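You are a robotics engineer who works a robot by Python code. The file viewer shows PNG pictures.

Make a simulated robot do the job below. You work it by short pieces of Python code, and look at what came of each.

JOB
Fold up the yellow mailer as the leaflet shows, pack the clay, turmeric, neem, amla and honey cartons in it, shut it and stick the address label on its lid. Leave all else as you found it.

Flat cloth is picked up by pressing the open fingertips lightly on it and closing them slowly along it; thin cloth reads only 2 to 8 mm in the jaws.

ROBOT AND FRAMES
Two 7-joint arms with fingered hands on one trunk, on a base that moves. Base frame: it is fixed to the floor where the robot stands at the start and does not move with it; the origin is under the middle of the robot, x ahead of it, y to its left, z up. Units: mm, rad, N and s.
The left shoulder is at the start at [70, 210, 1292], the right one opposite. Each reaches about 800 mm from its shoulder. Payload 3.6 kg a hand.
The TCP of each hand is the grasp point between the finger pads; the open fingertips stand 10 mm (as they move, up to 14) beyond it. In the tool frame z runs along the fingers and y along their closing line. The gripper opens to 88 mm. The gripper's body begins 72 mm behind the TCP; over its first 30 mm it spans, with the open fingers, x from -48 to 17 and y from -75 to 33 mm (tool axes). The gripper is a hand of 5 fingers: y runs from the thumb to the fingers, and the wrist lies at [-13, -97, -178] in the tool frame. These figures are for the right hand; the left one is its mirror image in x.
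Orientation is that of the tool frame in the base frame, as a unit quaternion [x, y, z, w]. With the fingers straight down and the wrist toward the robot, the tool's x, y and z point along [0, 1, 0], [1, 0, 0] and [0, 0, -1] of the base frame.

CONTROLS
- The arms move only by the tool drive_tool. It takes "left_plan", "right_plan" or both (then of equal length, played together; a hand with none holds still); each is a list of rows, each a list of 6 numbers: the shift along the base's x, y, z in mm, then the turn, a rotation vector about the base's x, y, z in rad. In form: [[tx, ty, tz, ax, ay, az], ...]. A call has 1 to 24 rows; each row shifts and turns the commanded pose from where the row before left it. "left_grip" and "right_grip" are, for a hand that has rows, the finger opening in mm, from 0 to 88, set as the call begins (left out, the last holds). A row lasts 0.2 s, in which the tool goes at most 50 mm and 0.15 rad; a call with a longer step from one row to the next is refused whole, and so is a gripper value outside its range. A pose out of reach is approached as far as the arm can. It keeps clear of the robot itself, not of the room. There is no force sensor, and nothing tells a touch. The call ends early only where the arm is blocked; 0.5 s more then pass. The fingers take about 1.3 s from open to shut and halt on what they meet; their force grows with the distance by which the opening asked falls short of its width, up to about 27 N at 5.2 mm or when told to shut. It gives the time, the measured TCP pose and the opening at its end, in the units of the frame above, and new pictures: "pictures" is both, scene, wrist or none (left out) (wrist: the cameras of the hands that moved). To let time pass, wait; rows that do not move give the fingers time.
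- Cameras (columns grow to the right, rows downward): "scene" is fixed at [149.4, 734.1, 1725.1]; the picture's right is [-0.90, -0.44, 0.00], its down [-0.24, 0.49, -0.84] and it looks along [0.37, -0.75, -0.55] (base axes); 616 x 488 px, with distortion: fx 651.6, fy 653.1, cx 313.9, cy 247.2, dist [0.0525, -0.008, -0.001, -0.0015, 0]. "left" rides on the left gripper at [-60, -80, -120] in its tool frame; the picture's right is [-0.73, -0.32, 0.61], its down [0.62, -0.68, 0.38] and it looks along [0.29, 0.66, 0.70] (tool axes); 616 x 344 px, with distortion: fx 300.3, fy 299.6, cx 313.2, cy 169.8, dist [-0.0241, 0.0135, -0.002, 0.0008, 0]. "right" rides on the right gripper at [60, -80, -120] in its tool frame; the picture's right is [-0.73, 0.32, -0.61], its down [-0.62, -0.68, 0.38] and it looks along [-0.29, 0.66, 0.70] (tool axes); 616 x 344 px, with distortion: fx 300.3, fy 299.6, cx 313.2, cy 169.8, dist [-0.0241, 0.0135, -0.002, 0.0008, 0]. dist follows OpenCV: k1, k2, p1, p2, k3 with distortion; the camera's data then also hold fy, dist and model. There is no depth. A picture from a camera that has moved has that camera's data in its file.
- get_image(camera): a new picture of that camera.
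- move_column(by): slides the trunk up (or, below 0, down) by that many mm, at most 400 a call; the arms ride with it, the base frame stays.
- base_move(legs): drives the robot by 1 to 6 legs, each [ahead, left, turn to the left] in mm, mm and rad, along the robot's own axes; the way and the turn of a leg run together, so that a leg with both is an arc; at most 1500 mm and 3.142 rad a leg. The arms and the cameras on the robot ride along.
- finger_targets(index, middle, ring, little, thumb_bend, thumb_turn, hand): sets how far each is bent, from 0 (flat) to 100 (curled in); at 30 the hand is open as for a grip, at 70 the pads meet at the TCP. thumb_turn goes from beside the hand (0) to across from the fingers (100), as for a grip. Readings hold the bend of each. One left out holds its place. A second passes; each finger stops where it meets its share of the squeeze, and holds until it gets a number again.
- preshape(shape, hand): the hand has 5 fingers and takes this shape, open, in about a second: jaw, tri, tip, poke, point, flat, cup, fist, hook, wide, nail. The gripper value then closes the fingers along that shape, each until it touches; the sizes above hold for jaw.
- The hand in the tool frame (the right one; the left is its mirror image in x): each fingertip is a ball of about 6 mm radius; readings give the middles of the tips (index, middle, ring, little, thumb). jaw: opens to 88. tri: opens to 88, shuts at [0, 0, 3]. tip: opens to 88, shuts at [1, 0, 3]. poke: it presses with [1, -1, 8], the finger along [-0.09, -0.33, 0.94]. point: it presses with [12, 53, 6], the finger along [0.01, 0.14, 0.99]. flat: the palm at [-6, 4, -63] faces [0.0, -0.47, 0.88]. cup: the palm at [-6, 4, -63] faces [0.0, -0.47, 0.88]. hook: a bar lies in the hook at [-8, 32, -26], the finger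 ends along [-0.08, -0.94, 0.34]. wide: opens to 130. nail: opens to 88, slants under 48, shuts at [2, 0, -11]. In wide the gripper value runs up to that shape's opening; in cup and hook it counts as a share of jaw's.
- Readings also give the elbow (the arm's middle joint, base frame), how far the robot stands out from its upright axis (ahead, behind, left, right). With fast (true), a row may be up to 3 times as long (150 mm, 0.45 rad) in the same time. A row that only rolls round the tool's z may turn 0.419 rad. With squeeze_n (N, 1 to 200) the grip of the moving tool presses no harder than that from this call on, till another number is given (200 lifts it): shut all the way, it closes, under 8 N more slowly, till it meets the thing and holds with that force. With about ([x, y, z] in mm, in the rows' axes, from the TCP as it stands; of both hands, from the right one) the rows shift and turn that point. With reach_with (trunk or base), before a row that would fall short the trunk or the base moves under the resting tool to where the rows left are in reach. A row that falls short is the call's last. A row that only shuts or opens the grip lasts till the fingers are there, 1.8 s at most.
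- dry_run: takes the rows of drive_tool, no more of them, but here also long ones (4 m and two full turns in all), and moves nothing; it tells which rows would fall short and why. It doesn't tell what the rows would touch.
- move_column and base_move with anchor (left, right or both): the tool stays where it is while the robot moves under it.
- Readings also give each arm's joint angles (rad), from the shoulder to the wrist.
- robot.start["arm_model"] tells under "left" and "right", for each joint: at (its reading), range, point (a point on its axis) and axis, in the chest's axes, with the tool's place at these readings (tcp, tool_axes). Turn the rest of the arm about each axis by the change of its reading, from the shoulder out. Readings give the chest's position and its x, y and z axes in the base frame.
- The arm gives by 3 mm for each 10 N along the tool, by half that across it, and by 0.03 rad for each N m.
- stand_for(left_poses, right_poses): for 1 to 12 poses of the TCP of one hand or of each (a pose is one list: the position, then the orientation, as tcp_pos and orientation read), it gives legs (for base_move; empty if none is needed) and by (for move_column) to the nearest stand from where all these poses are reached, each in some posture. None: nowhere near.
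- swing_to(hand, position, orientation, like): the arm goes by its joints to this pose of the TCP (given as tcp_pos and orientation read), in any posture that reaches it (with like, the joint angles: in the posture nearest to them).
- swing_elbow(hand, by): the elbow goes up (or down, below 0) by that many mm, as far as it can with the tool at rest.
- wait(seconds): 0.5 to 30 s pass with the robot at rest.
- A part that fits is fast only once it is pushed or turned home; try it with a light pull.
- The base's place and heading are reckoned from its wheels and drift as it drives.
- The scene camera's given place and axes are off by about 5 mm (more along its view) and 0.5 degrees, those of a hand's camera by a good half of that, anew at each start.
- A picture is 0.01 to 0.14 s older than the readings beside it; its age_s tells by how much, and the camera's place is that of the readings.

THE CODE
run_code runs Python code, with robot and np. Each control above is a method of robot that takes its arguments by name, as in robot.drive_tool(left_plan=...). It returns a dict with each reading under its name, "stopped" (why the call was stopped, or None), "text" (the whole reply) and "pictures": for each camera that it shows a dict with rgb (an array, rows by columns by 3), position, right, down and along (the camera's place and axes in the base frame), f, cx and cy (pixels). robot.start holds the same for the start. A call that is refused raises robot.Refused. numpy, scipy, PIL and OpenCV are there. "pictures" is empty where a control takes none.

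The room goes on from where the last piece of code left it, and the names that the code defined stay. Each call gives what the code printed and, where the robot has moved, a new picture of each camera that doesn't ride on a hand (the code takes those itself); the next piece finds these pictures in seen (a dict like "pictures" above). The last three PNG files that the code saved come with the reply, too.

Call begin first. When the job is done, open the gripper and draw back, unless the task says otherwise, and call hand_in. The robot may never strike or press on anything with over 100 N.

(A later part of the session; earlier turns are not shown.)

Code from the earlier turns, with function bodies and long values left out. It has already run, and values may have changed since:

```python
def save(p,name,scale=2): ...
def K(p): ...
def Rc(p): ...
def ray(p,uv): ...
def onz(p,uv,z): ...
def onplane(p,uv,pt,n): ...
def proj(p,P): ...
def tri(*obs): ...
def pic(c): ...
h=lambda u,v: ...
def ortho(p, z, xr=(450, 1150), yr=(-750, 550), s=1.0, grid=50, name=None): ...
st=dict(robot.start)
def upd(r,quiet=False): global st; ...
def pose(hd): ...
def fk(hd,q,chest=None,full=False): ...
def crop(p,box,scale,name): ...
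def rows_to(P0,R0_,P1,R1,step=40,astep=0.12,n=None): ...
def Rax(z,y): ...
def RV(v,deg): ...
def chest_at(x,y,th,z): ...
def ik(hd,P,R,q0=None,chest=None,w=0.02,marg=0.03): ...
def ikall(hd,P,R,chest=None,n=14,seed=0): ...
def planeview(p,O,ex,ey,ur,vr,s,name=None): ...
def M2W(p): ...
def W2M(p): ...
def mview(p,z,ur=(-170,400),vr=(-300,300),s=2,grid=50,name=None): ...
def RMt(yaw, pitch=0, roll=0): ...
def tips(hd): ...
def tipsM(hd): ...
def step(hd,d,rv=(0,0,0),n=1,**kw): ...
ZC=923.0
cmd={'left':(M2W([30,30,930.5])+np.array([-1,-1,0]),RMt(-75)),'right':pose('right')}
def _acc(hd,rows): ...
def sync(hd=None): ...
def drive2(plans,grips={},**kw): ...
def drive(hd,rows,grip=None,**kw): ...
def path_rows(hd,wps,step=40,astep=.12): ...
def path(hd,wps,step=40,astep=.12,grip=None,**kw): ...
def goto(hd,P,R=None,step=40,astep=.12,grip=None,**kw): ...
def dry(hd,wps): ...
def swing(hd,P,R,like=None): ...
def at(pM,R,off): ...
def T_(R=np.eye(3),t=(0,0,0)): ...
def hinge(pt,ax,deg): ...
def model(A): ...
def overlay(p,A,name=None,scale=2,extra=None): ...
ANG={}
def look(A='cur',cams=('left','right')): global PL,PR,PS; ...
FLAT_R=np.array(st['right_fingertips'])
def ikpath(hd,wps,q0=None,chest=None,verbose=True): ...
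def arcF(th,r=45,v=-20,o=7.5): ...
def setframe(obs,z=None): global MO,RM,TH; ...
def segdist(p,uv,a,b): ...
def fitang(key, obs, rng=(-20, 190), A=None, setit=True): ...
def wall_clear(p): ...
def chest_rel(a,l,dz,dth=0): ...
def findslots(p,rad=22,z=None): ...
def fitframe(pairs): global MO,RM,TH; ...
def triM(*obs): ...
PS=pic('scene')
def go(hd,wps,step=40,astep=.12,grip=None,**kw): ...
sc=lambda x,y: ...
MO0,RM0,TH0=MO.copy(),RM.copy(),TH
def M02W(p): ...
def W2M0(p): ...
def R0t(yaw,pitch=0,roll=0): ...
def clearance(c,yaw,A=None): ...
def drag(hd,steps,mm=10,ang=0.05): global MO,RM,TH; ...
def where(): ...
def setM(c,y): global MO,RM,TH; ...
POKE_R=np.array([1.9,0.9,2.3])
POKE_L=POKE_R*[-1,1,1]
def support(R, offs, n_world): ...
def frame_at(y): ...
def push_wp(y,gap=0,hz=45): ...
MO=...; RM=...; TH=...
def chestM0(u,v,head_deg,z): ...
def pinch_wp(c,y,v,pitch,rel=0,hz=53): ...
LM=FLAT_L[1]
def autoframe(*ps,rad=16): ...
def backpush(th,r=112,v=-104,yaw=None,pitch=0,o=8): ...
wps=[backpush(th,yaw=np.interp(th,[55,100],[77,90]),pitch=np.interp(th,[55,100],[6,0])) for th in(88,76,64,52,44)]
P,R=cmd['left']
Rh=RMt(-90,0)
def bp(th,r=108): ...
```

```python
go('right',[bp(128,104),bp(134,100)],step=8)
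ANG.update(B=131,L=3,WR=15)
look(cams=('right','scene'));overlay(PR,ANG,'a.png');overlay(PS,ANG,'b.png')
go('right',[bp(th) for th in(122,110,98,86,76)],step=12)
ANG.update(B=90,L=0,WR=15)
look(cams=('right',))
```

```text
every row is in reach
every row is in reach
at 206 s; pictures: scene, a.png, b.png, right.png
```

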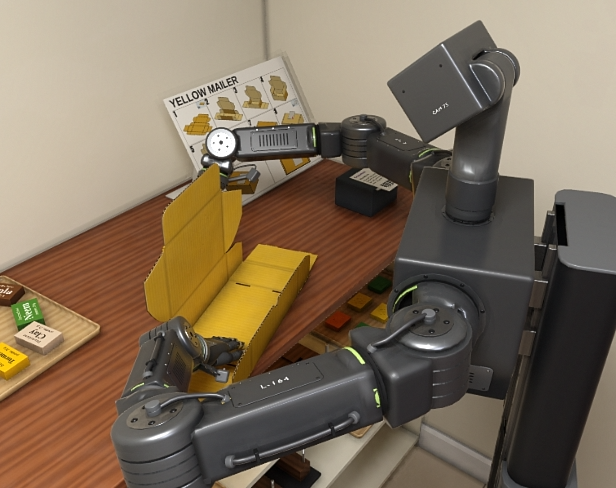

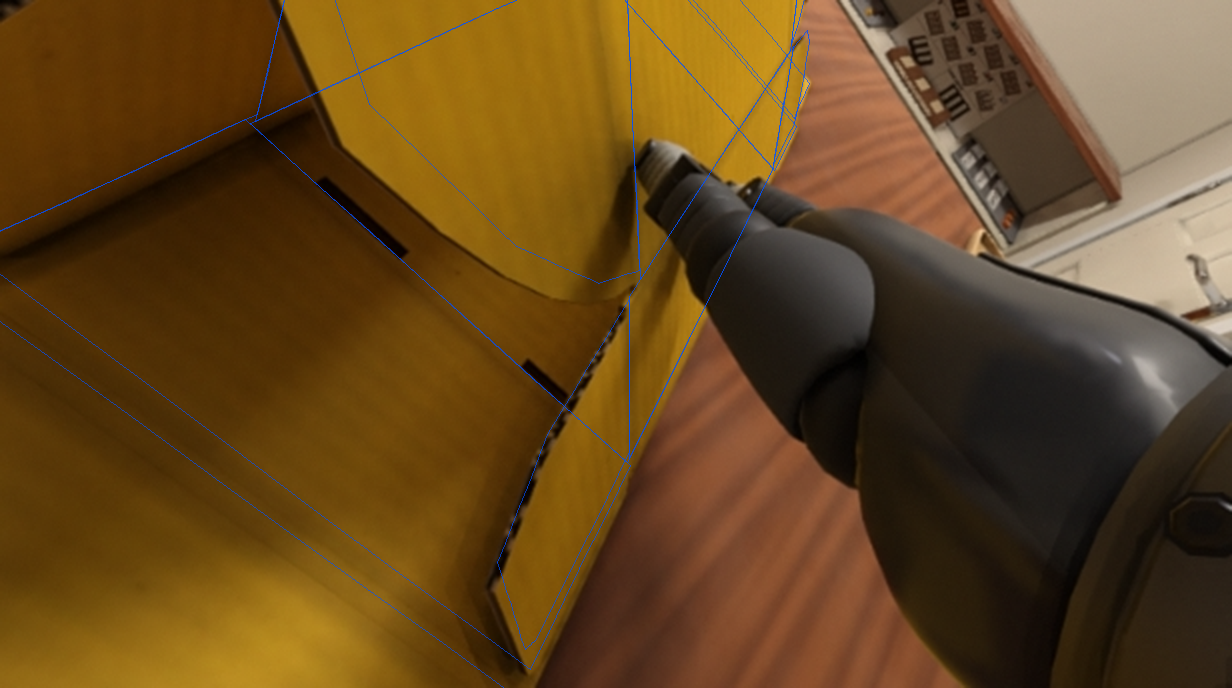

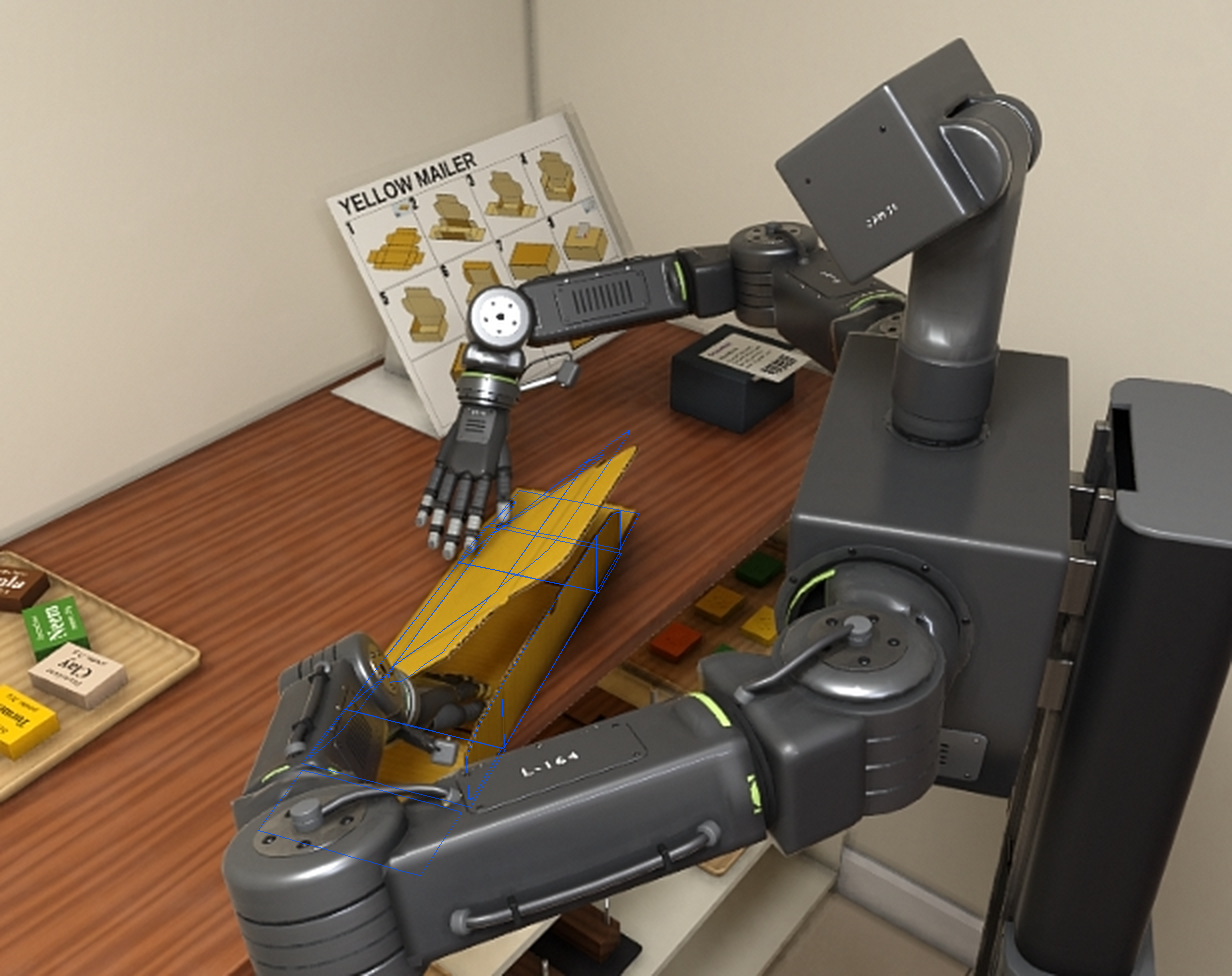

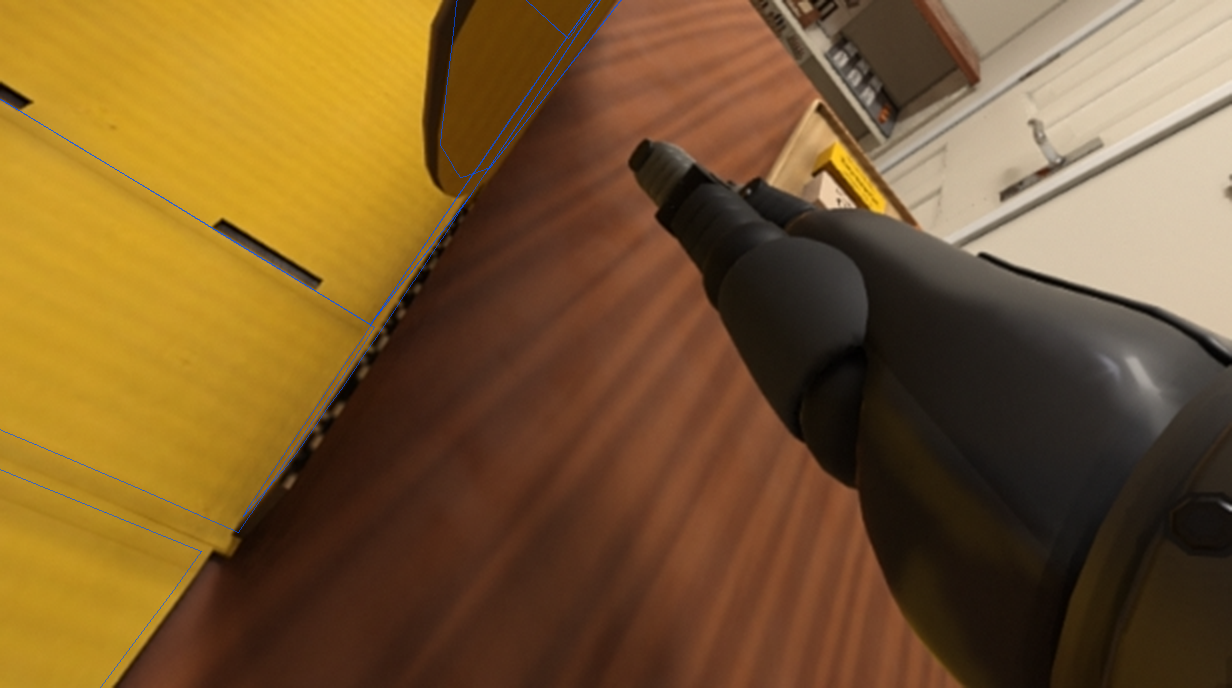

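```python
PS=pic('scene');PL=pic('left')
print(findslots(PR,12),findslots(PL,12),findslots(PS,12))
autoframe(PL,PR,PS,rad=12)
fitang('B',[(PR,(288,484),'BR',3),(PS,(484,486),'BR',3)],rng=(60,120))
crop(PS,(120,150,340,400),5,'a.png')
overlay(PS,ANG,'b.png');overlay(PL,ANG,'left.png');
```

```text
[(array([ 755.47 , -182.434]), (41, -111.5))] [(array([646.844,  32.327]), (-41, 111.5))] [(array([ 760.46 , -182.109]), (41, -111.5))]
3 pts shift (old M) [ 2.4 -3.2  0. ] turn deg 0.3 res [2.7 2.3 3.3]
B [(93, np.float64(2.5))]
at 206 s; pictures: a.png, b.png, left.png
```

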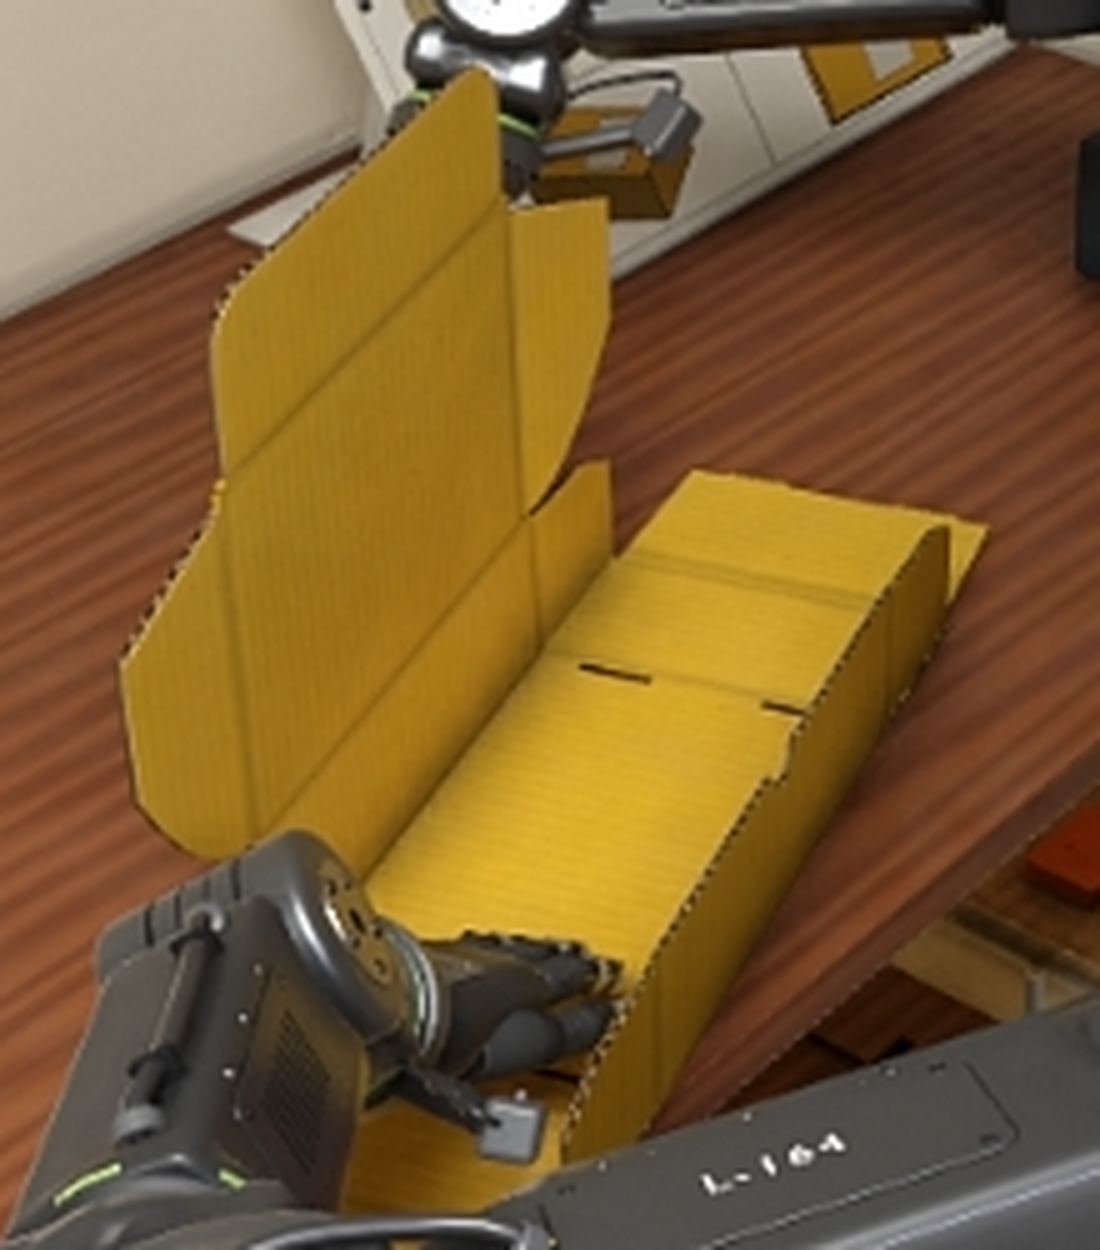

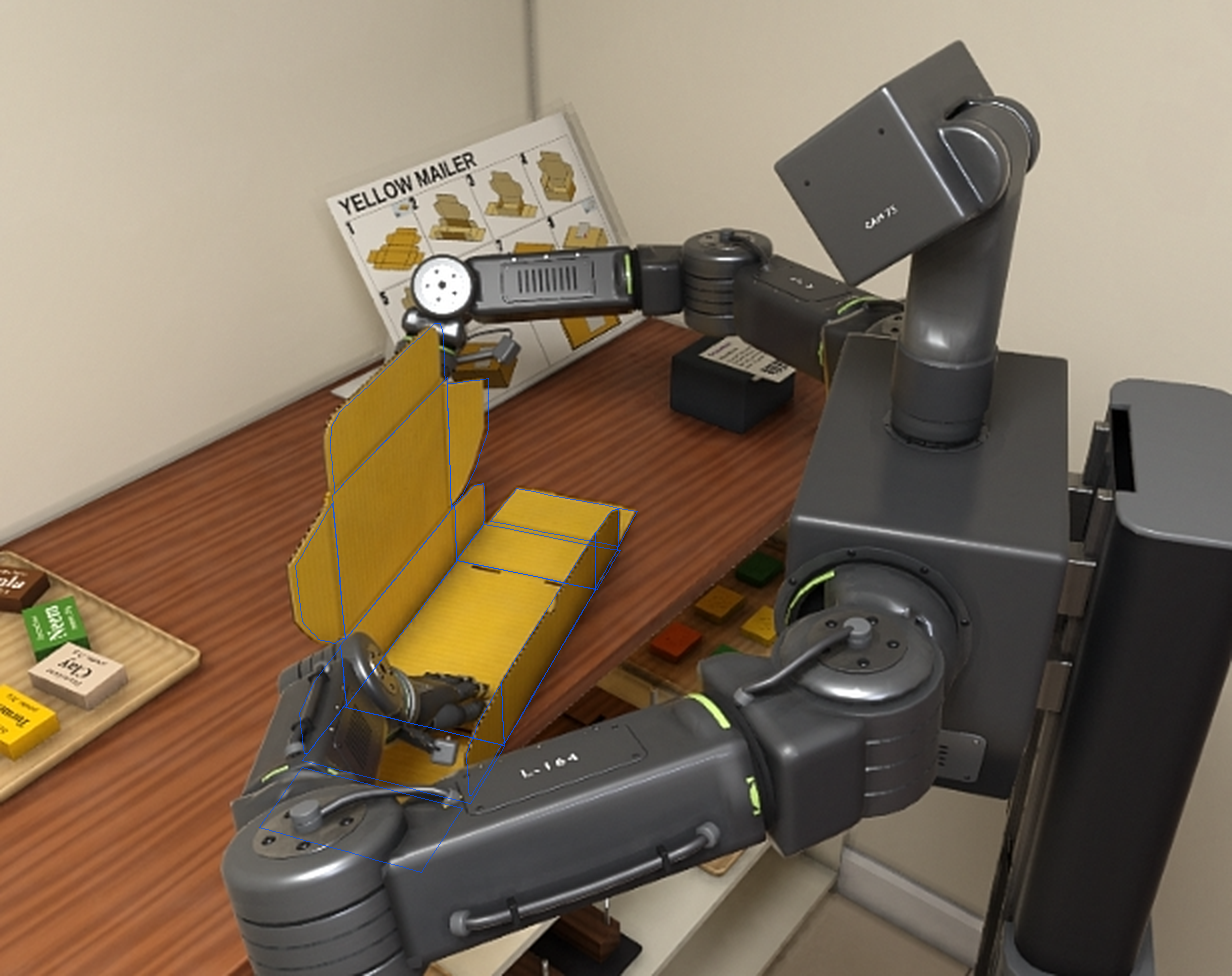

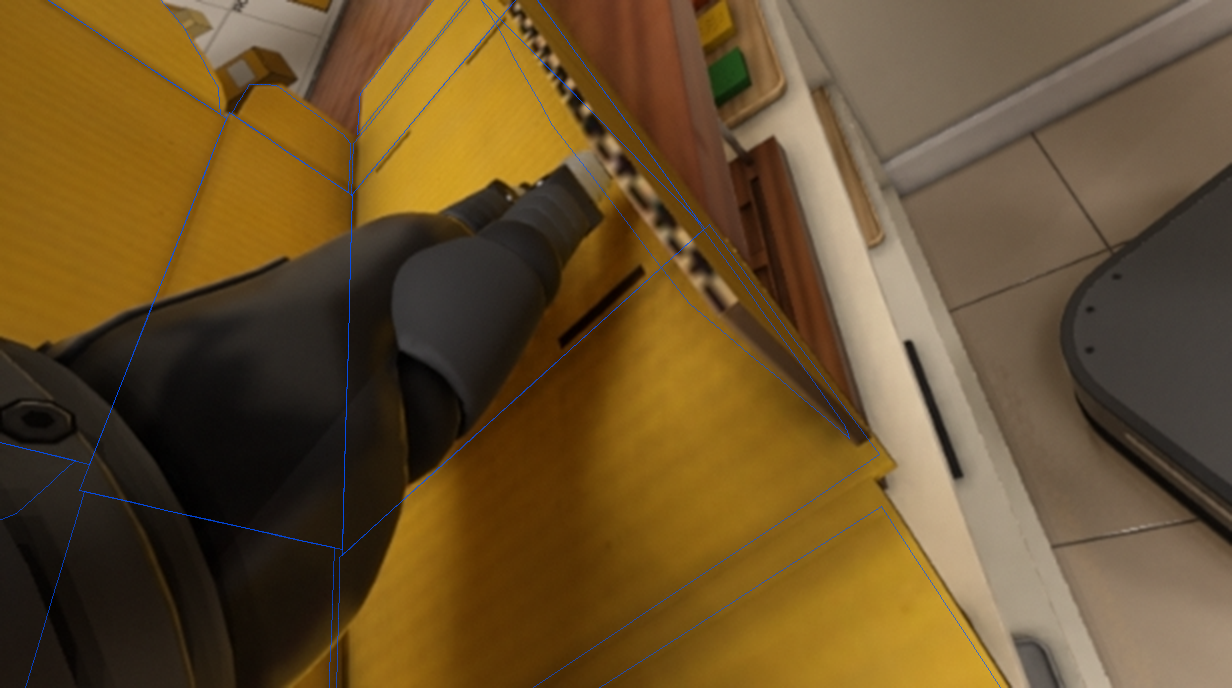

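```python
ANG.update(B=92,L=0,WR=15,WL=-8,F=89)
P,R=cmd['right']
go('right',[(P+RM@[10,-110,10],R),(M2W([0,-270,1050]),RMt(75,20))],step=25)
upd(robot.preshape(shape='poke',hand='right'))
def ear_wp(s,f,e,yaw,pitch=35,r=52,hz=35,o=7.5):
    # s=+1 left, -1 right ; f=-1 front, +1 back
    t=np.radians(e);d=np.array([-f*np.sin(t),s*np.cos(t),0]);n=np.array([f*np.cos(t),s*np.sin(t),0])
    return at(np.array([77*f,116*s,ZC+hz])+r*d+o*n,RMt(-s*yaw,pitch),POKE_L if s>0 else POKE_R)
def ear_path(s,f,emax):
    es=list(np.arange(0,emax,15))+[emax]
    yw=(lambda e:np.interp(e,[0,90,135],[55,80,92])) if f<0 else (lambda e:np.interp(e,[0,90,135],[100,82,70]))
    return [ear_wp(s,f,e,yw(e)) for e in es],yw
wps,yw=ear_path(-1,-1,138)
pre=[ear_wp(-1,-1,0,yw(0),o=22,hz=105,r=60),ear_wp(-1,-1,0,yw(0),o=22)]
ikpath('right',pre+wps[::3])
go('right',pre,step=25)
look(cams=('right','scene'))
```

```text
every row is in reach
[ 1.5   2.01 -1.87  2.36  2.75 -0.5  -1.57] err 0.0 0.0 elbowM [-457. -426. 1205.] wristM [-192. -335. 1119.]
[ 1.7   1.93 -2.28  2.27  2.83 -0.44 -1.86] err 0.0 0.0 elbowM [-435. -430. 1176.] wristM [-192. -327. 1050.]
[ 1.76  1.89 -2.31  2.23  2.83 -0.43 -1.84] err 0.0 0.0 elbowM [-421. -433. 1172.] wristM [-178. -327. 1049.]
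[ 2.06  1.67 -2.54  2.05  2.83 -0.61 -1.79] err 5.0 0.031 elbowM [-351. -437. 1179.] wristM [-107. -331. 1058.]
[ 0.93  1.41 -1.37  1.87  2.83 -0.79 -1.8 ] err 0.0 0.0 elbowM [-285. -424. 1164.] wristM [ -43. -307. 1050.]
[ 1.    1.27 -1.39  1.83  2.72 -0.91 -1.73] err 0.0 0.0 elbowM [-251. -409. 1147.] wristM [ -14. -267. 1049.]
every row is in reach
at 212 s; pictures: scene, right.png, scene.png
```

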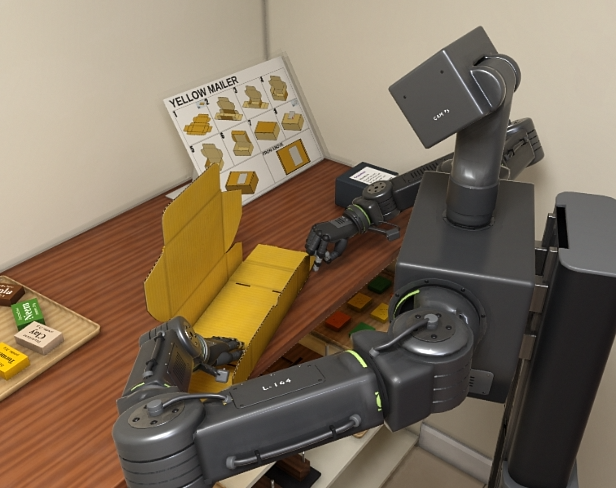

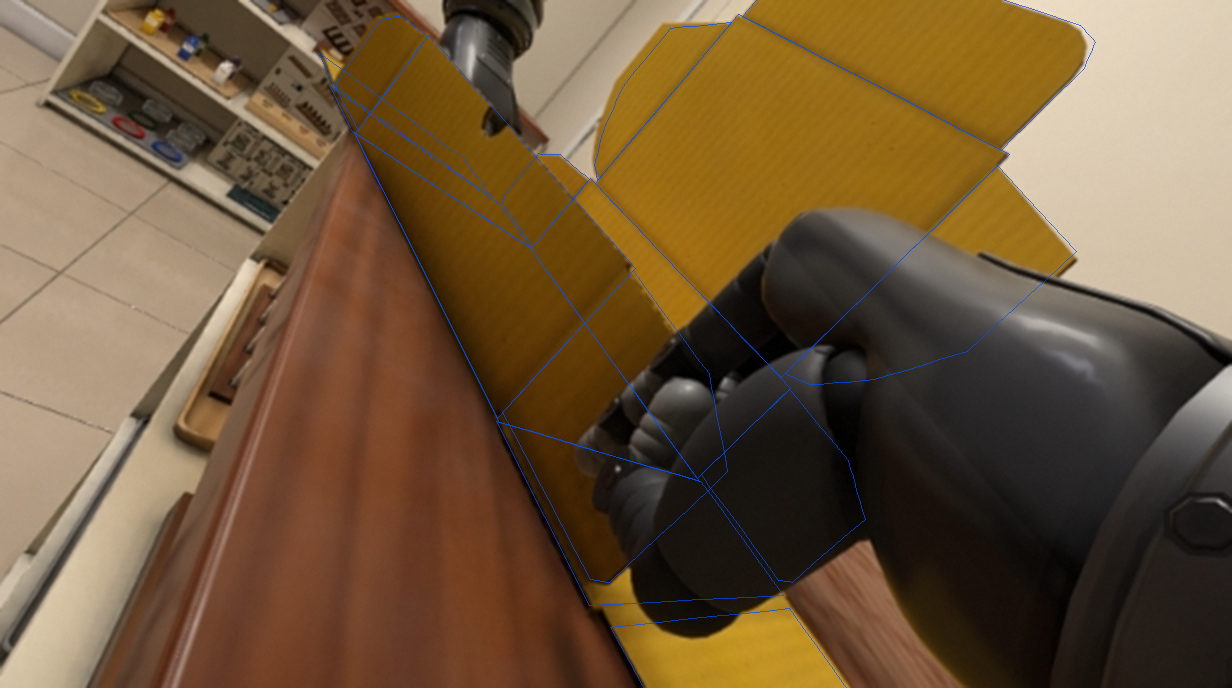

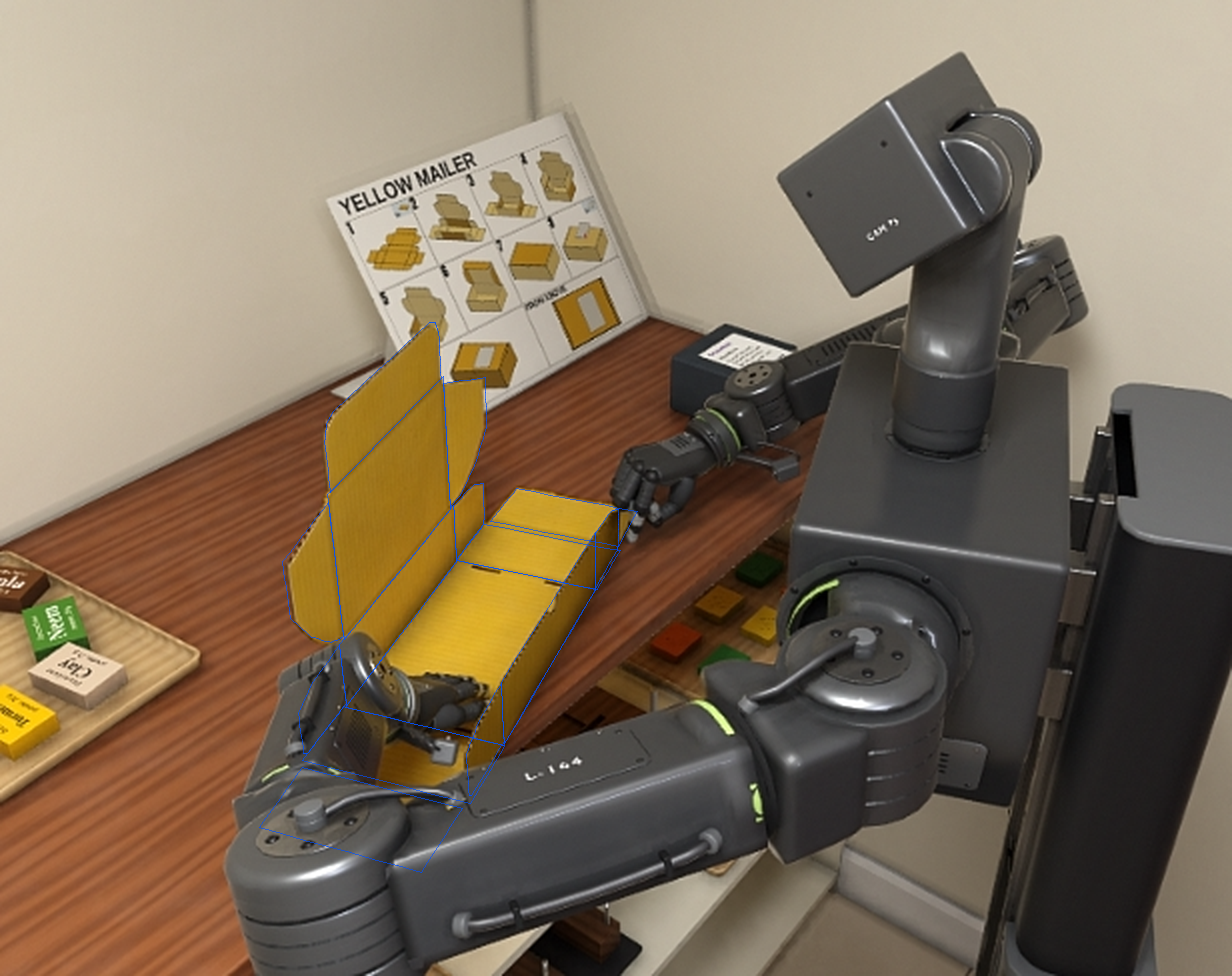

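```python
go('right',wps,step=10)
ANG['FR']=138
look(cams=('scene',));overlay(PS,ANG,'a.png')
print(tipsM('right')[0]-[0,0,ZC],st['right_joint angles'])
go('right',[ear_wp(-1,-1,e,yw(e)) for e in(120,100,80)]+[(M2W([-10,-220,1030]),RMt(80,15))],step=15)
ANG['FR']=95
look(cams=('right','scene'))
```

```text
right hand would fall short: row 5, 6, 7, 8, 9 (row 5: joint 3, 5 at its end (1 is at the shoulder); short by 15.0 mm and 0.07 rad; another posture of the arm reaches the last pose; with reach_with the robot looks for a place from which the rows are in reach)
Traceback (most recent call last):
  File "code66", line 2, in <module>
    go('right',wps,step=10)
    ~~^^^^^^^^^^^^^^^^^^^^^
  File "code38", line 6, in go
    if not dry(hd,wps[:24]): raise RuntimeError('not in reach')
                             ^^^^^^^^^^^^^^^^^^^^^^^^^^^^^^^^^^
RuntimeError: not in reach
at 212 s; pictures: scene
```

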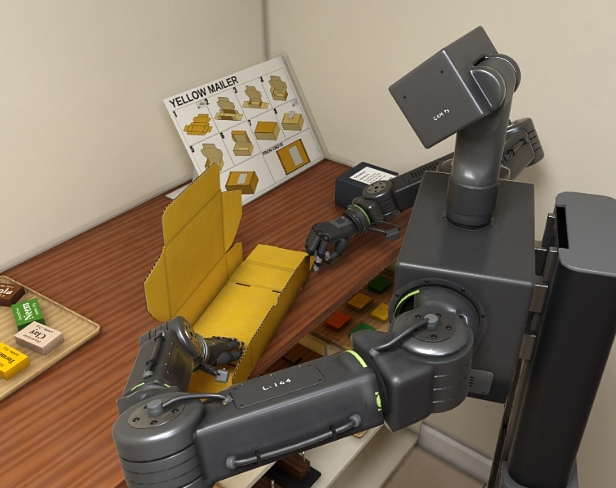

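```python
print(st['right_joint angles'],W2M(st['right_elbow']))
for m,q,e in ikall('right',*wps[4]): print('  ',round(m,2),q,W2M(e).round())
def ear_path(s,f,emax,pitch=30,yws=None):
    es=list(np.arange(0,emax,15))+[emax]
    yws=yws or ([55,75,88] if f<0 else [100,82,70])
    yw=lambda e:np.interp(e,[0,90,135],yws)
    return [ear_wp(s,f,e,yw(e),pitch) for e in es],yw
for p_ in(30,25,20):
    dry('right',ear_path(-1,-1,138,p_)[0])
```

```text
[1.703, 1.946, -2.253, 2.286, 2.784, -0.438, -1.796] [-439.9   -431.082 1169.1  ]
   0.55 [ 1.291  1.54  -1.788  1.959 -0.157  0.684  1.236] [-318. -433. 1182.]
   0.55 [ 0.988  1.541 -1.479  1.959 -0.174  0.686  1.251] [-320. -433. 1180.]
   0.55 [ 0.537  1.536 -1.017  1.959 -0.204  0.689  1.276] [-322. -433. 1176.]
   0.55 [-0.281  1.192  0.057  1.959 -0.777  0.868  1.745] [-357. -415. 1083.]
   0.4 [-0.239  1.01   0.152  1.959 -0.986  1.016  1.896] [-365. -392. 1037.]
   0.28 [-0.198  0.878  0.214  1.959  2.03  -1.138 -1.167] [-366. -370. 1006.]
   0.2 [-0.699  1.921 -0.04   1.96  -2.663 -0.742 -2.445] [-265. -412. 1260.]
   0.19 [-0.699  1.917 -0.038  1.96  -2.669 -0.74  -2.439] [-265. -413. 1259.]
   0.16 [-0.697  1.896 -0.024  1.96  -2.705 -0.73  -2.41 ] [-269. -415. 1255.]
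every row is in reach
every row is in reach
every row is in reach
at 212 s; pictures: scene
```

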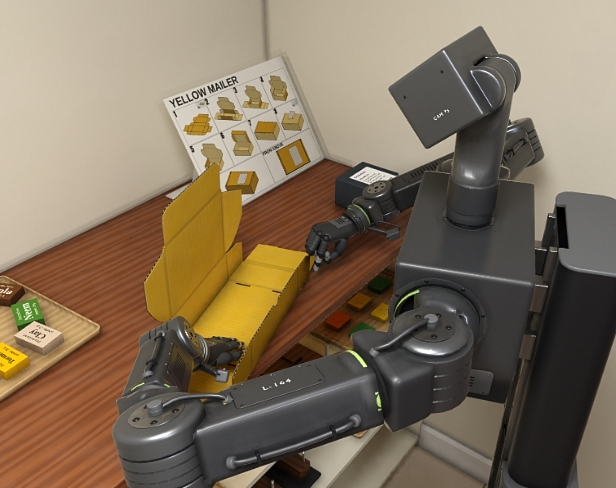

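```python
wps,yw=ear_path(-1,-1,136,30)
go('right',wps,step=10)
ANG['FR']=138
look(cams=('scene',));overlay(PS,ANG,'a.png')
print(tipsM('right')[0]-[0,0,ZC],st['right_joint angles'])
go('right',[ear_wp(-1,-1,e,yw(e),30) for e in(120,100,80)]+[(M2W([-10,-220,1030]),RMt(80,10))],step=15)
ANG['FR']=95
look(cams=('right','scene'))
```

```text
every row is in reach
[-33.988 -83.49   33.898] [1.511, 1.318, -1.918, 1.946, 2.772, -0.75, -1.695]
every row is in reach
at 221 s; pictures: scene, a.png, right.png, scene.png
```

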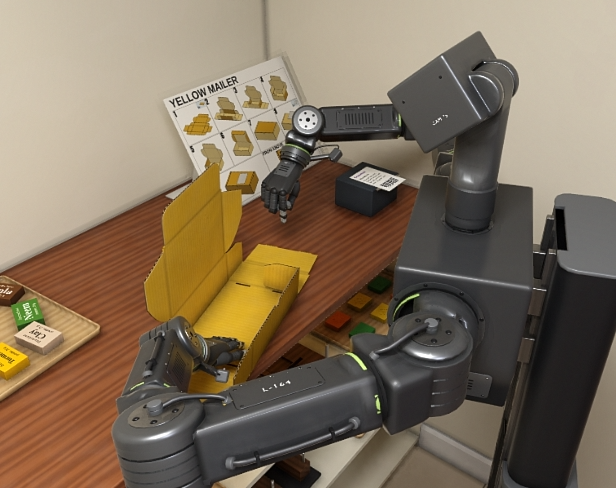

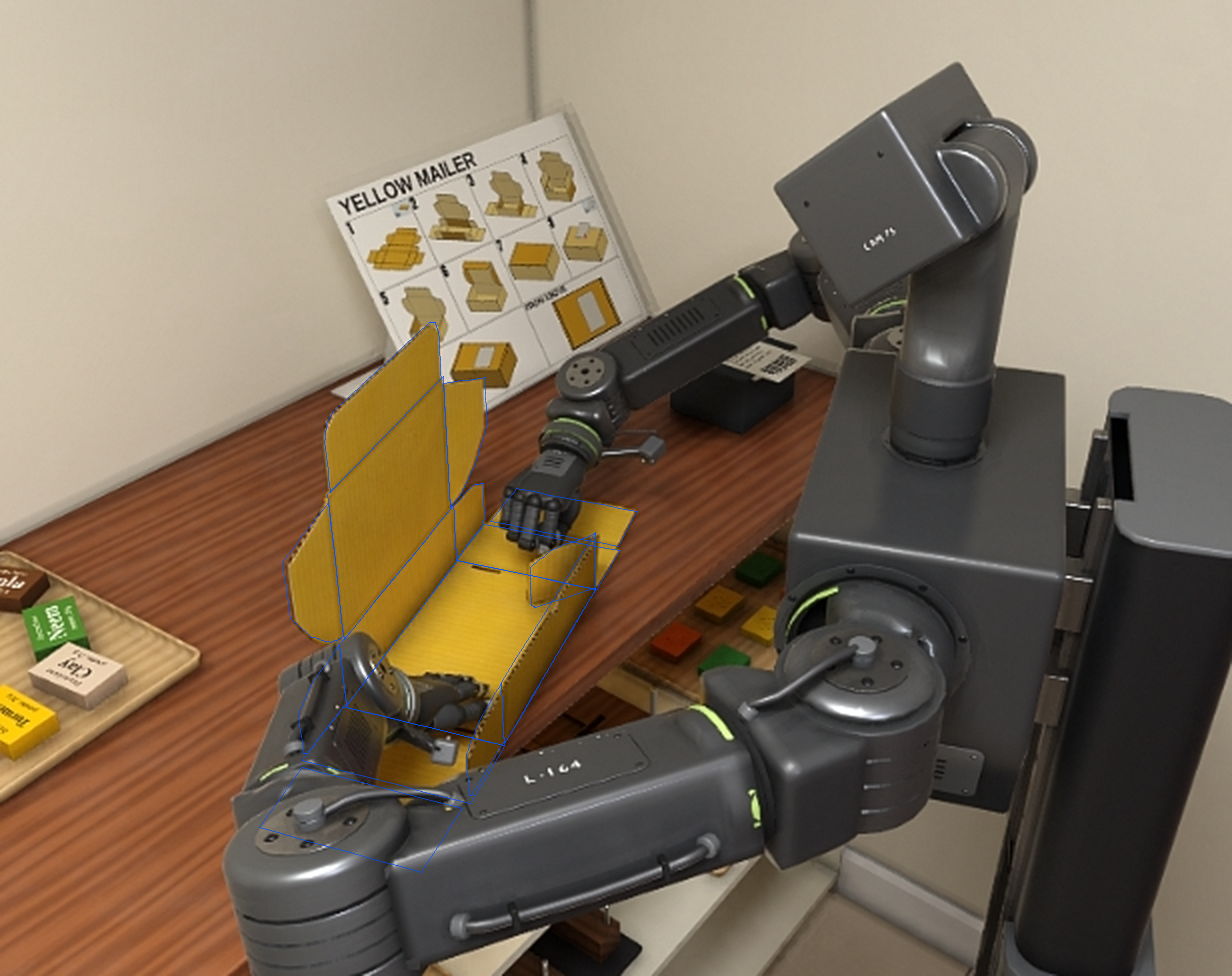

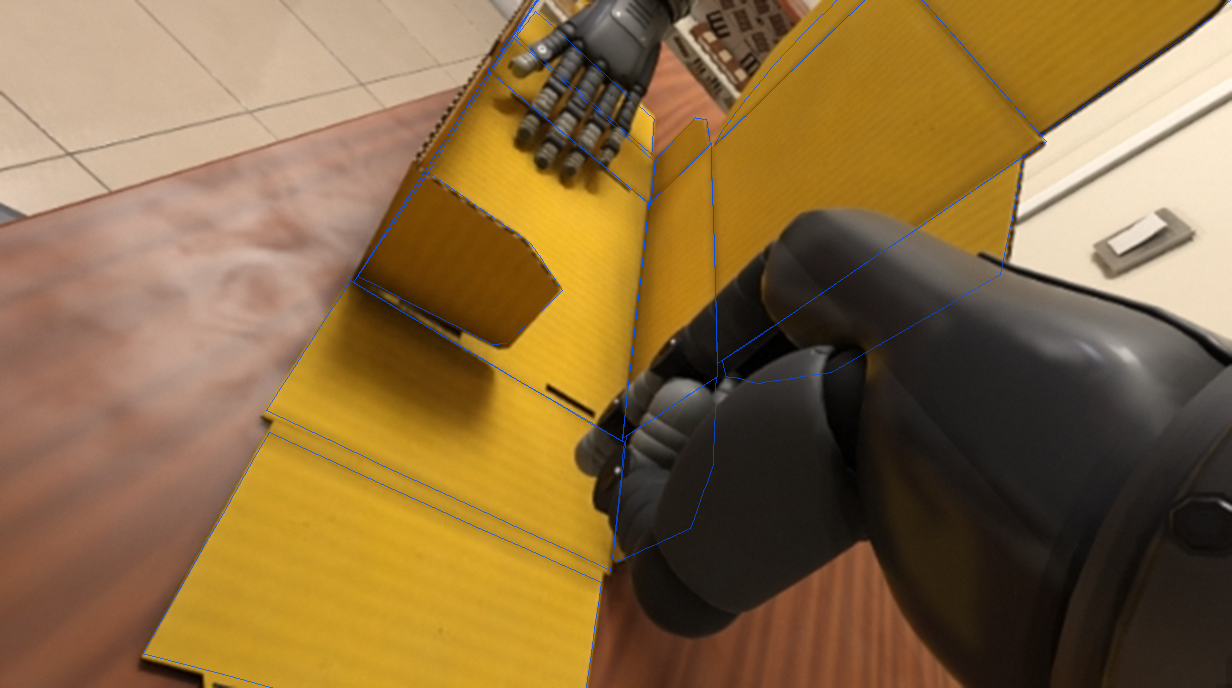

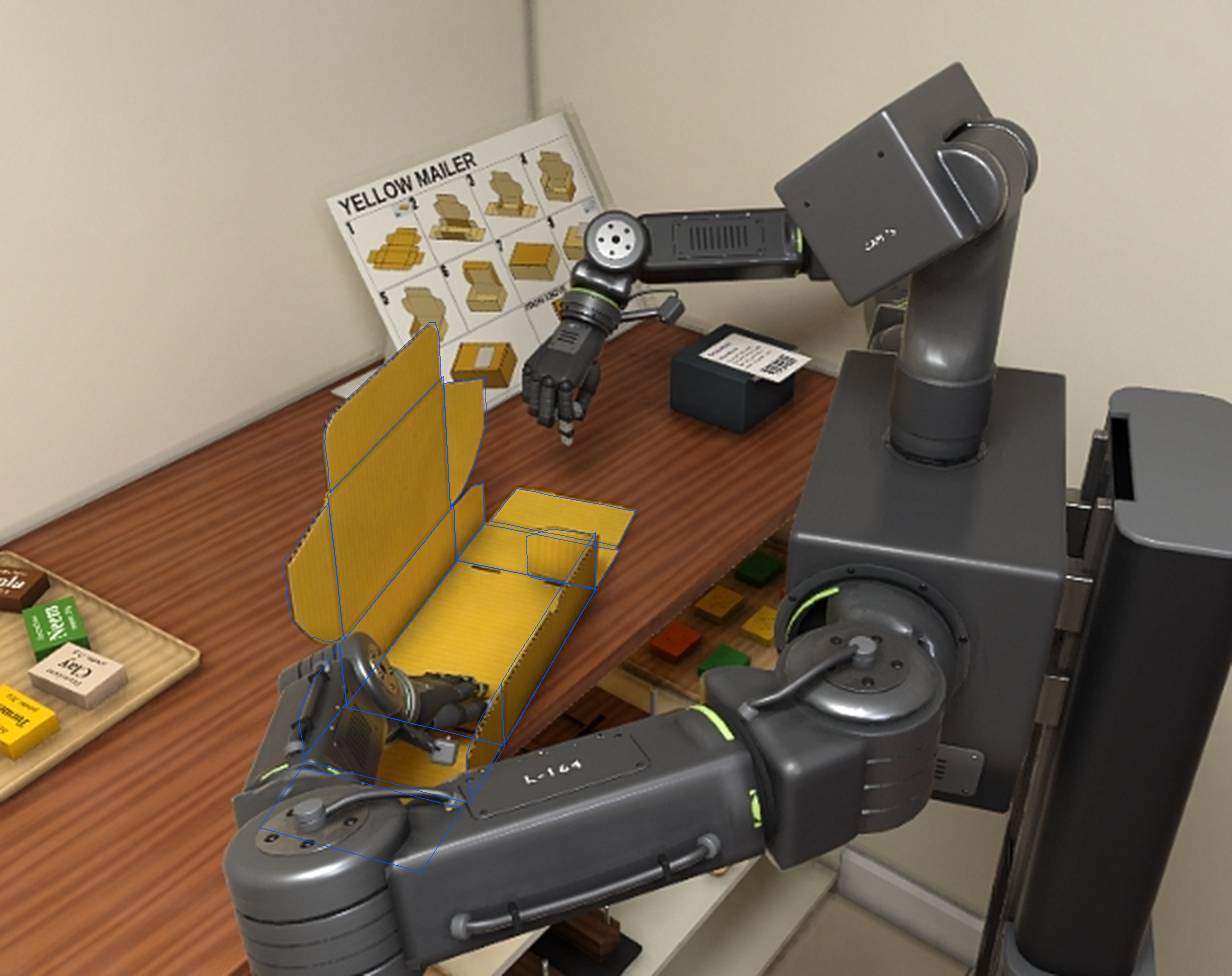

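```python
ANG['FR']=94
wps,yw=ear_path(-1,1,135,32,[95,80,70])
pre=[at([100,-225,1000],RMt(90,25),POKE_R),at([100,-215,958],RMt(95,32),POKE_R),ear_wp(-1,1,0,95,32,o=20)]
ikpath('right',pre+wps[::3]);dry('right',pre+wps)
go('right',pre,step=20)
go('right',wps[:7],step=10)
ANG['BR']=90
look(cams=('right','scene'))
```

```text
[ 1.61  1.05 -1.9   1.07  2.83 -1.38 -1.77] err 3.1 0.029 elbowM [-178. -372. 1190.] wristM [ 107. -386. 1124.]
[ 1.38  1.03 -1.71  1.04  2.83 -1.38 -1.87] err 11.1 0.105 elbowM [-176. -367. 1154.] wristM [ 104. -380. 1068.]
[ 1.36  0.96 -1.67  1.04  2.83 -1.38 -1.84] err 3.2 0.03 elbowM [-160. -353. 1147.] wristM [ 119. -342. 1062.]
[ 1.35  0.99 -1.67  1.09  2.83 -1.38 -1.84] err 1.2 0.012 elbowM [-167. -359. 1147.] wristM [ 111. -343. 1060.]
[ 1.32  1.19 -1.66  1.44  2.83 -1.12 -1.78] err 0.0 0.0 elbowM [-218. -396. 1155.] wristM [  52. -337. 1059.]
[ 1.31  1.29 -1.68  1.72  2.82 -0.83 -1.71] err 0.0 0.0 elbowM [-244. -410. 1160.] wristM [   8. -302. 1059.]
[ 1.32  1.28 -1.71  1.88  2.8  -0.5  -1.6 ] err 0.0 0.0 elbowM [-241. -409. 1160.] wristM [ -12. -257. 1059.]
right hand would fall short: row 2, 3 (row 2: joint 5, 6 at its end (1 is at the shoulder); short by 43.0 mm and 0.157 rad; another posture of the arm reaches the last pose; with reach_with the robot looks for a place from which the rows are in reach)
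right hand would fall short: row 2, 3 (row 2: joint 5, 6 at its end (1 is at the shoulder); short by 43.0 mm and 0.157 rad; another posture of the arm reaches the last pose; with reach_with the robot looks for a place from which the rows are in reach)
Traceback (most recent call last):
  File "code69", line 6, in <module>
    go('right',pre,step=20)
    ~~^^^^^^^^^^^^^^^^^^^^^
  File "code38", line 6, in go
    if not dry(hd,wps[:24]): raise RuntimeError('not in reach')
                             ^^^^^^^^^^^^^^^^^^^^^^^^^^^^^^^^^^
RuntimeError: not in reach
at 221 s; pictures: scene
```

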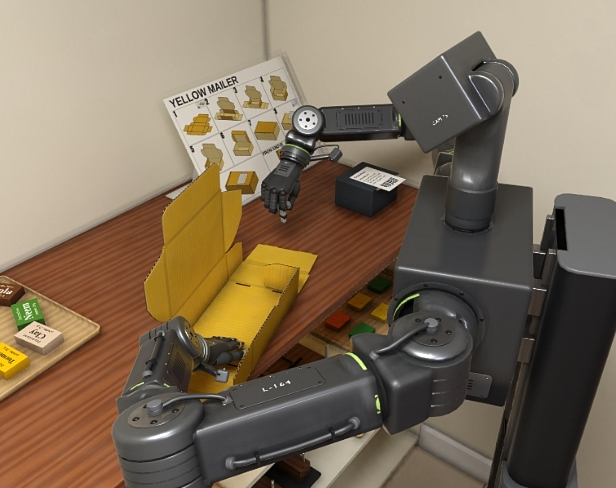

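```python
wps,yw=ear_path(-1,1,135,26,[84,78,70])
pre=[at([92,-212,1000],RMt(80,20),POKE_R),at([96,-205,958],RMt(82,24),POKE_R),ear_wp(-1,1,0,84,26,o=18,r=56)]
if dry('right',pre+wps):
    go('right',pre,step=20)
    go('right',wps[:7],step=10)
    ANG['BR']=90
    look(cams=('right','scene'))
```

```text
every row is in reach
every row is in reach
every row is in reach
at 227 s; pictures: scene, right.png, scene.png
```

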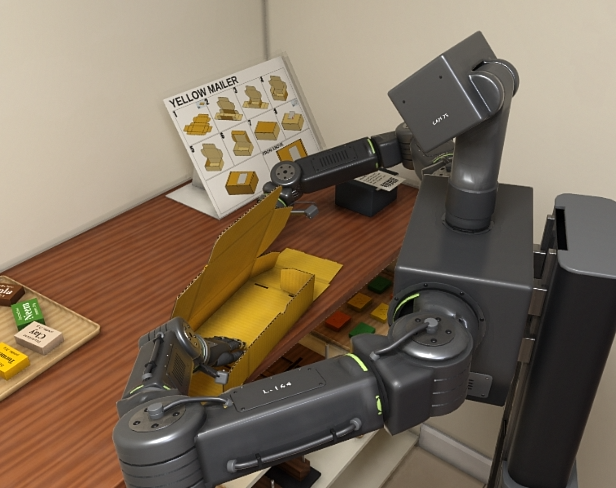

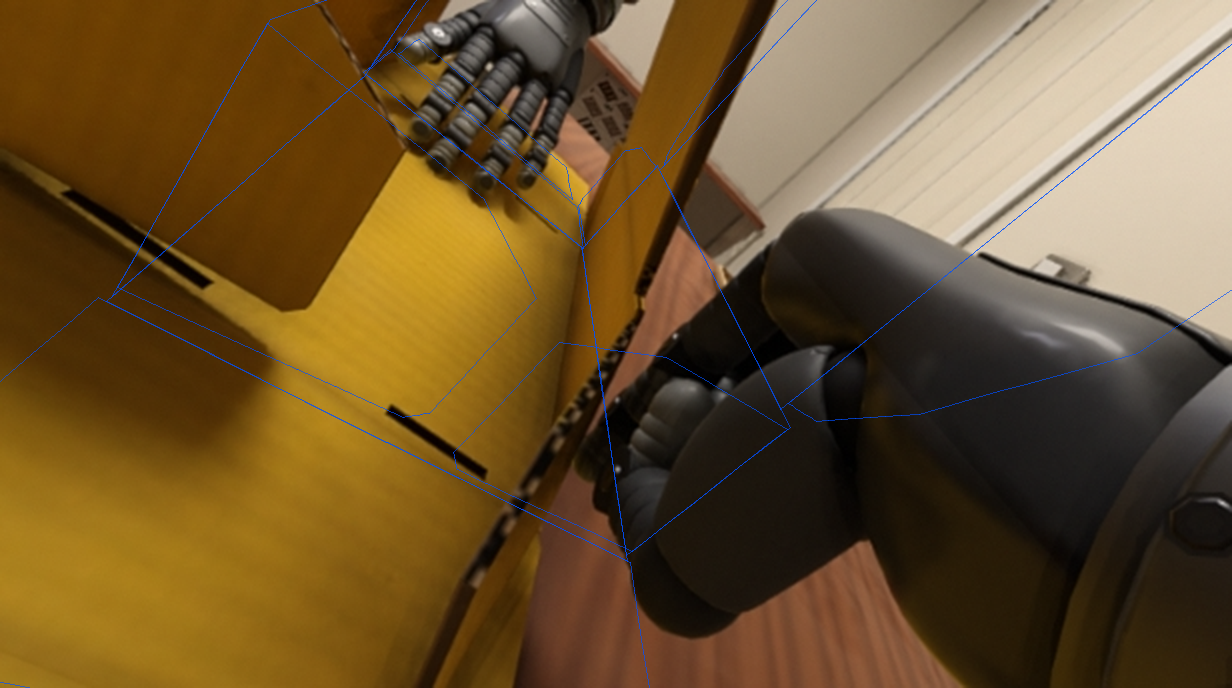

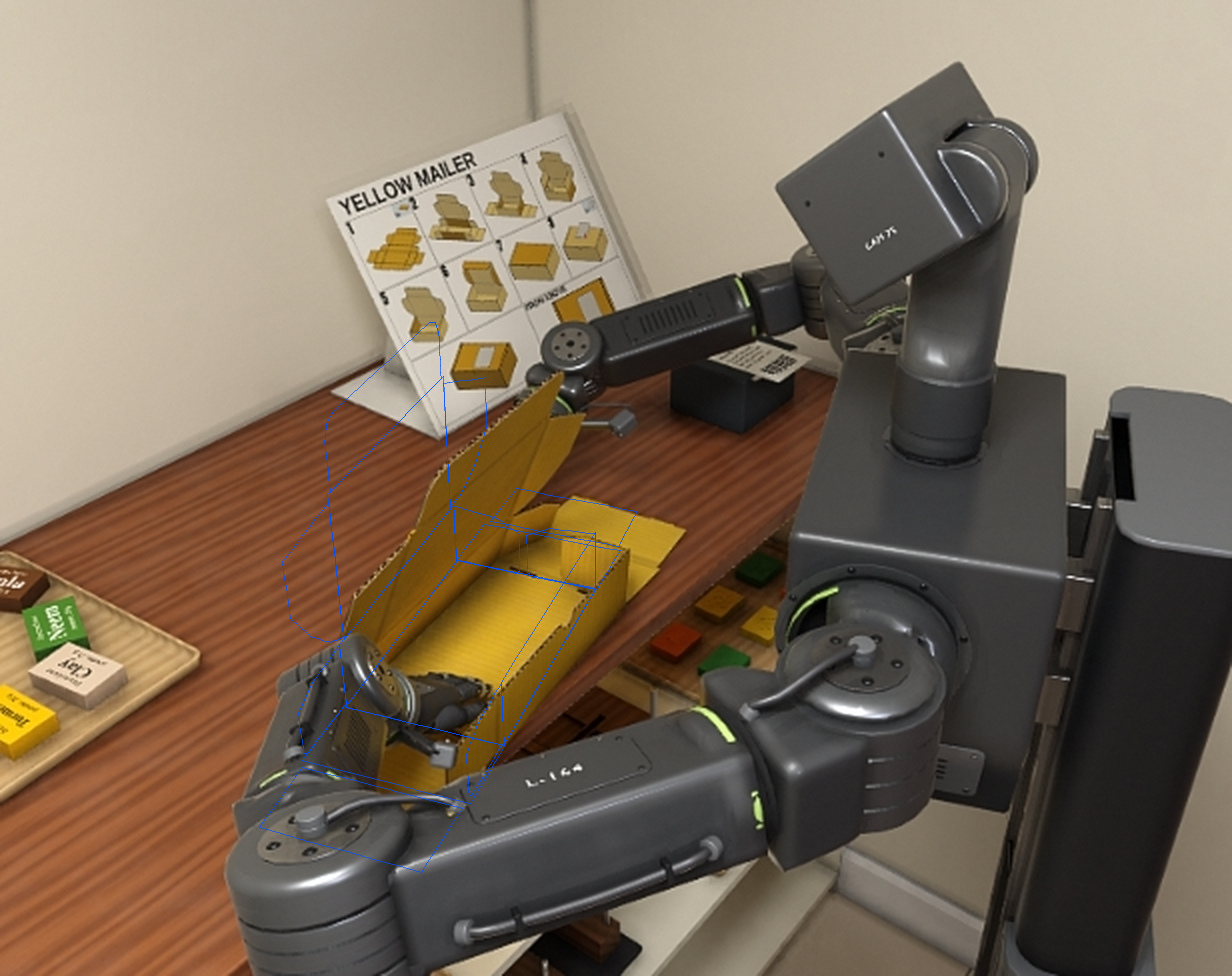

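```python
go('right',[ear_wp(-1,1,e,yw(e),26) for e in(70,50,30)]+[at([80,-215,965],RMt(80,24),POKE_R),(M2W([20,-270,1060]),RMt(70,8))],step=15)
setM(W2M0(MO)[:2]+[-12,-3],np.degrees(TH-TH0)-11)
look(cams=('left','right','scene'))
autoframe(PL,PR,PS,rad=16);where()
for p,n in((PL,'left'),(PR,'right'),(PS,'scene')):overlay(p,ANG,n+'.png')
print((pose('left')[0]-cmd['left'][0]).round(1),(tipsM('left')-[0,0,ZC]).round(1))
```

```text
every row is in reach
2 pts shift (old M) [-10.   -5.1   0. ] turn deg 3.81 res [1. 1.]
centre M0 [-14.3  36.3] yaw 6.3
[ 1.  -1.2  3.9] [[-24.   66.8   5.5]
 [ -4.2  61.1   2.7]
 [ 14.3  70.2   5.6]
 [ 29.6  92.6  14.2]
 [-51.7  97.4  23.9]]
at 231 s; pictures: scene, left.png, right.png, scene.png
```

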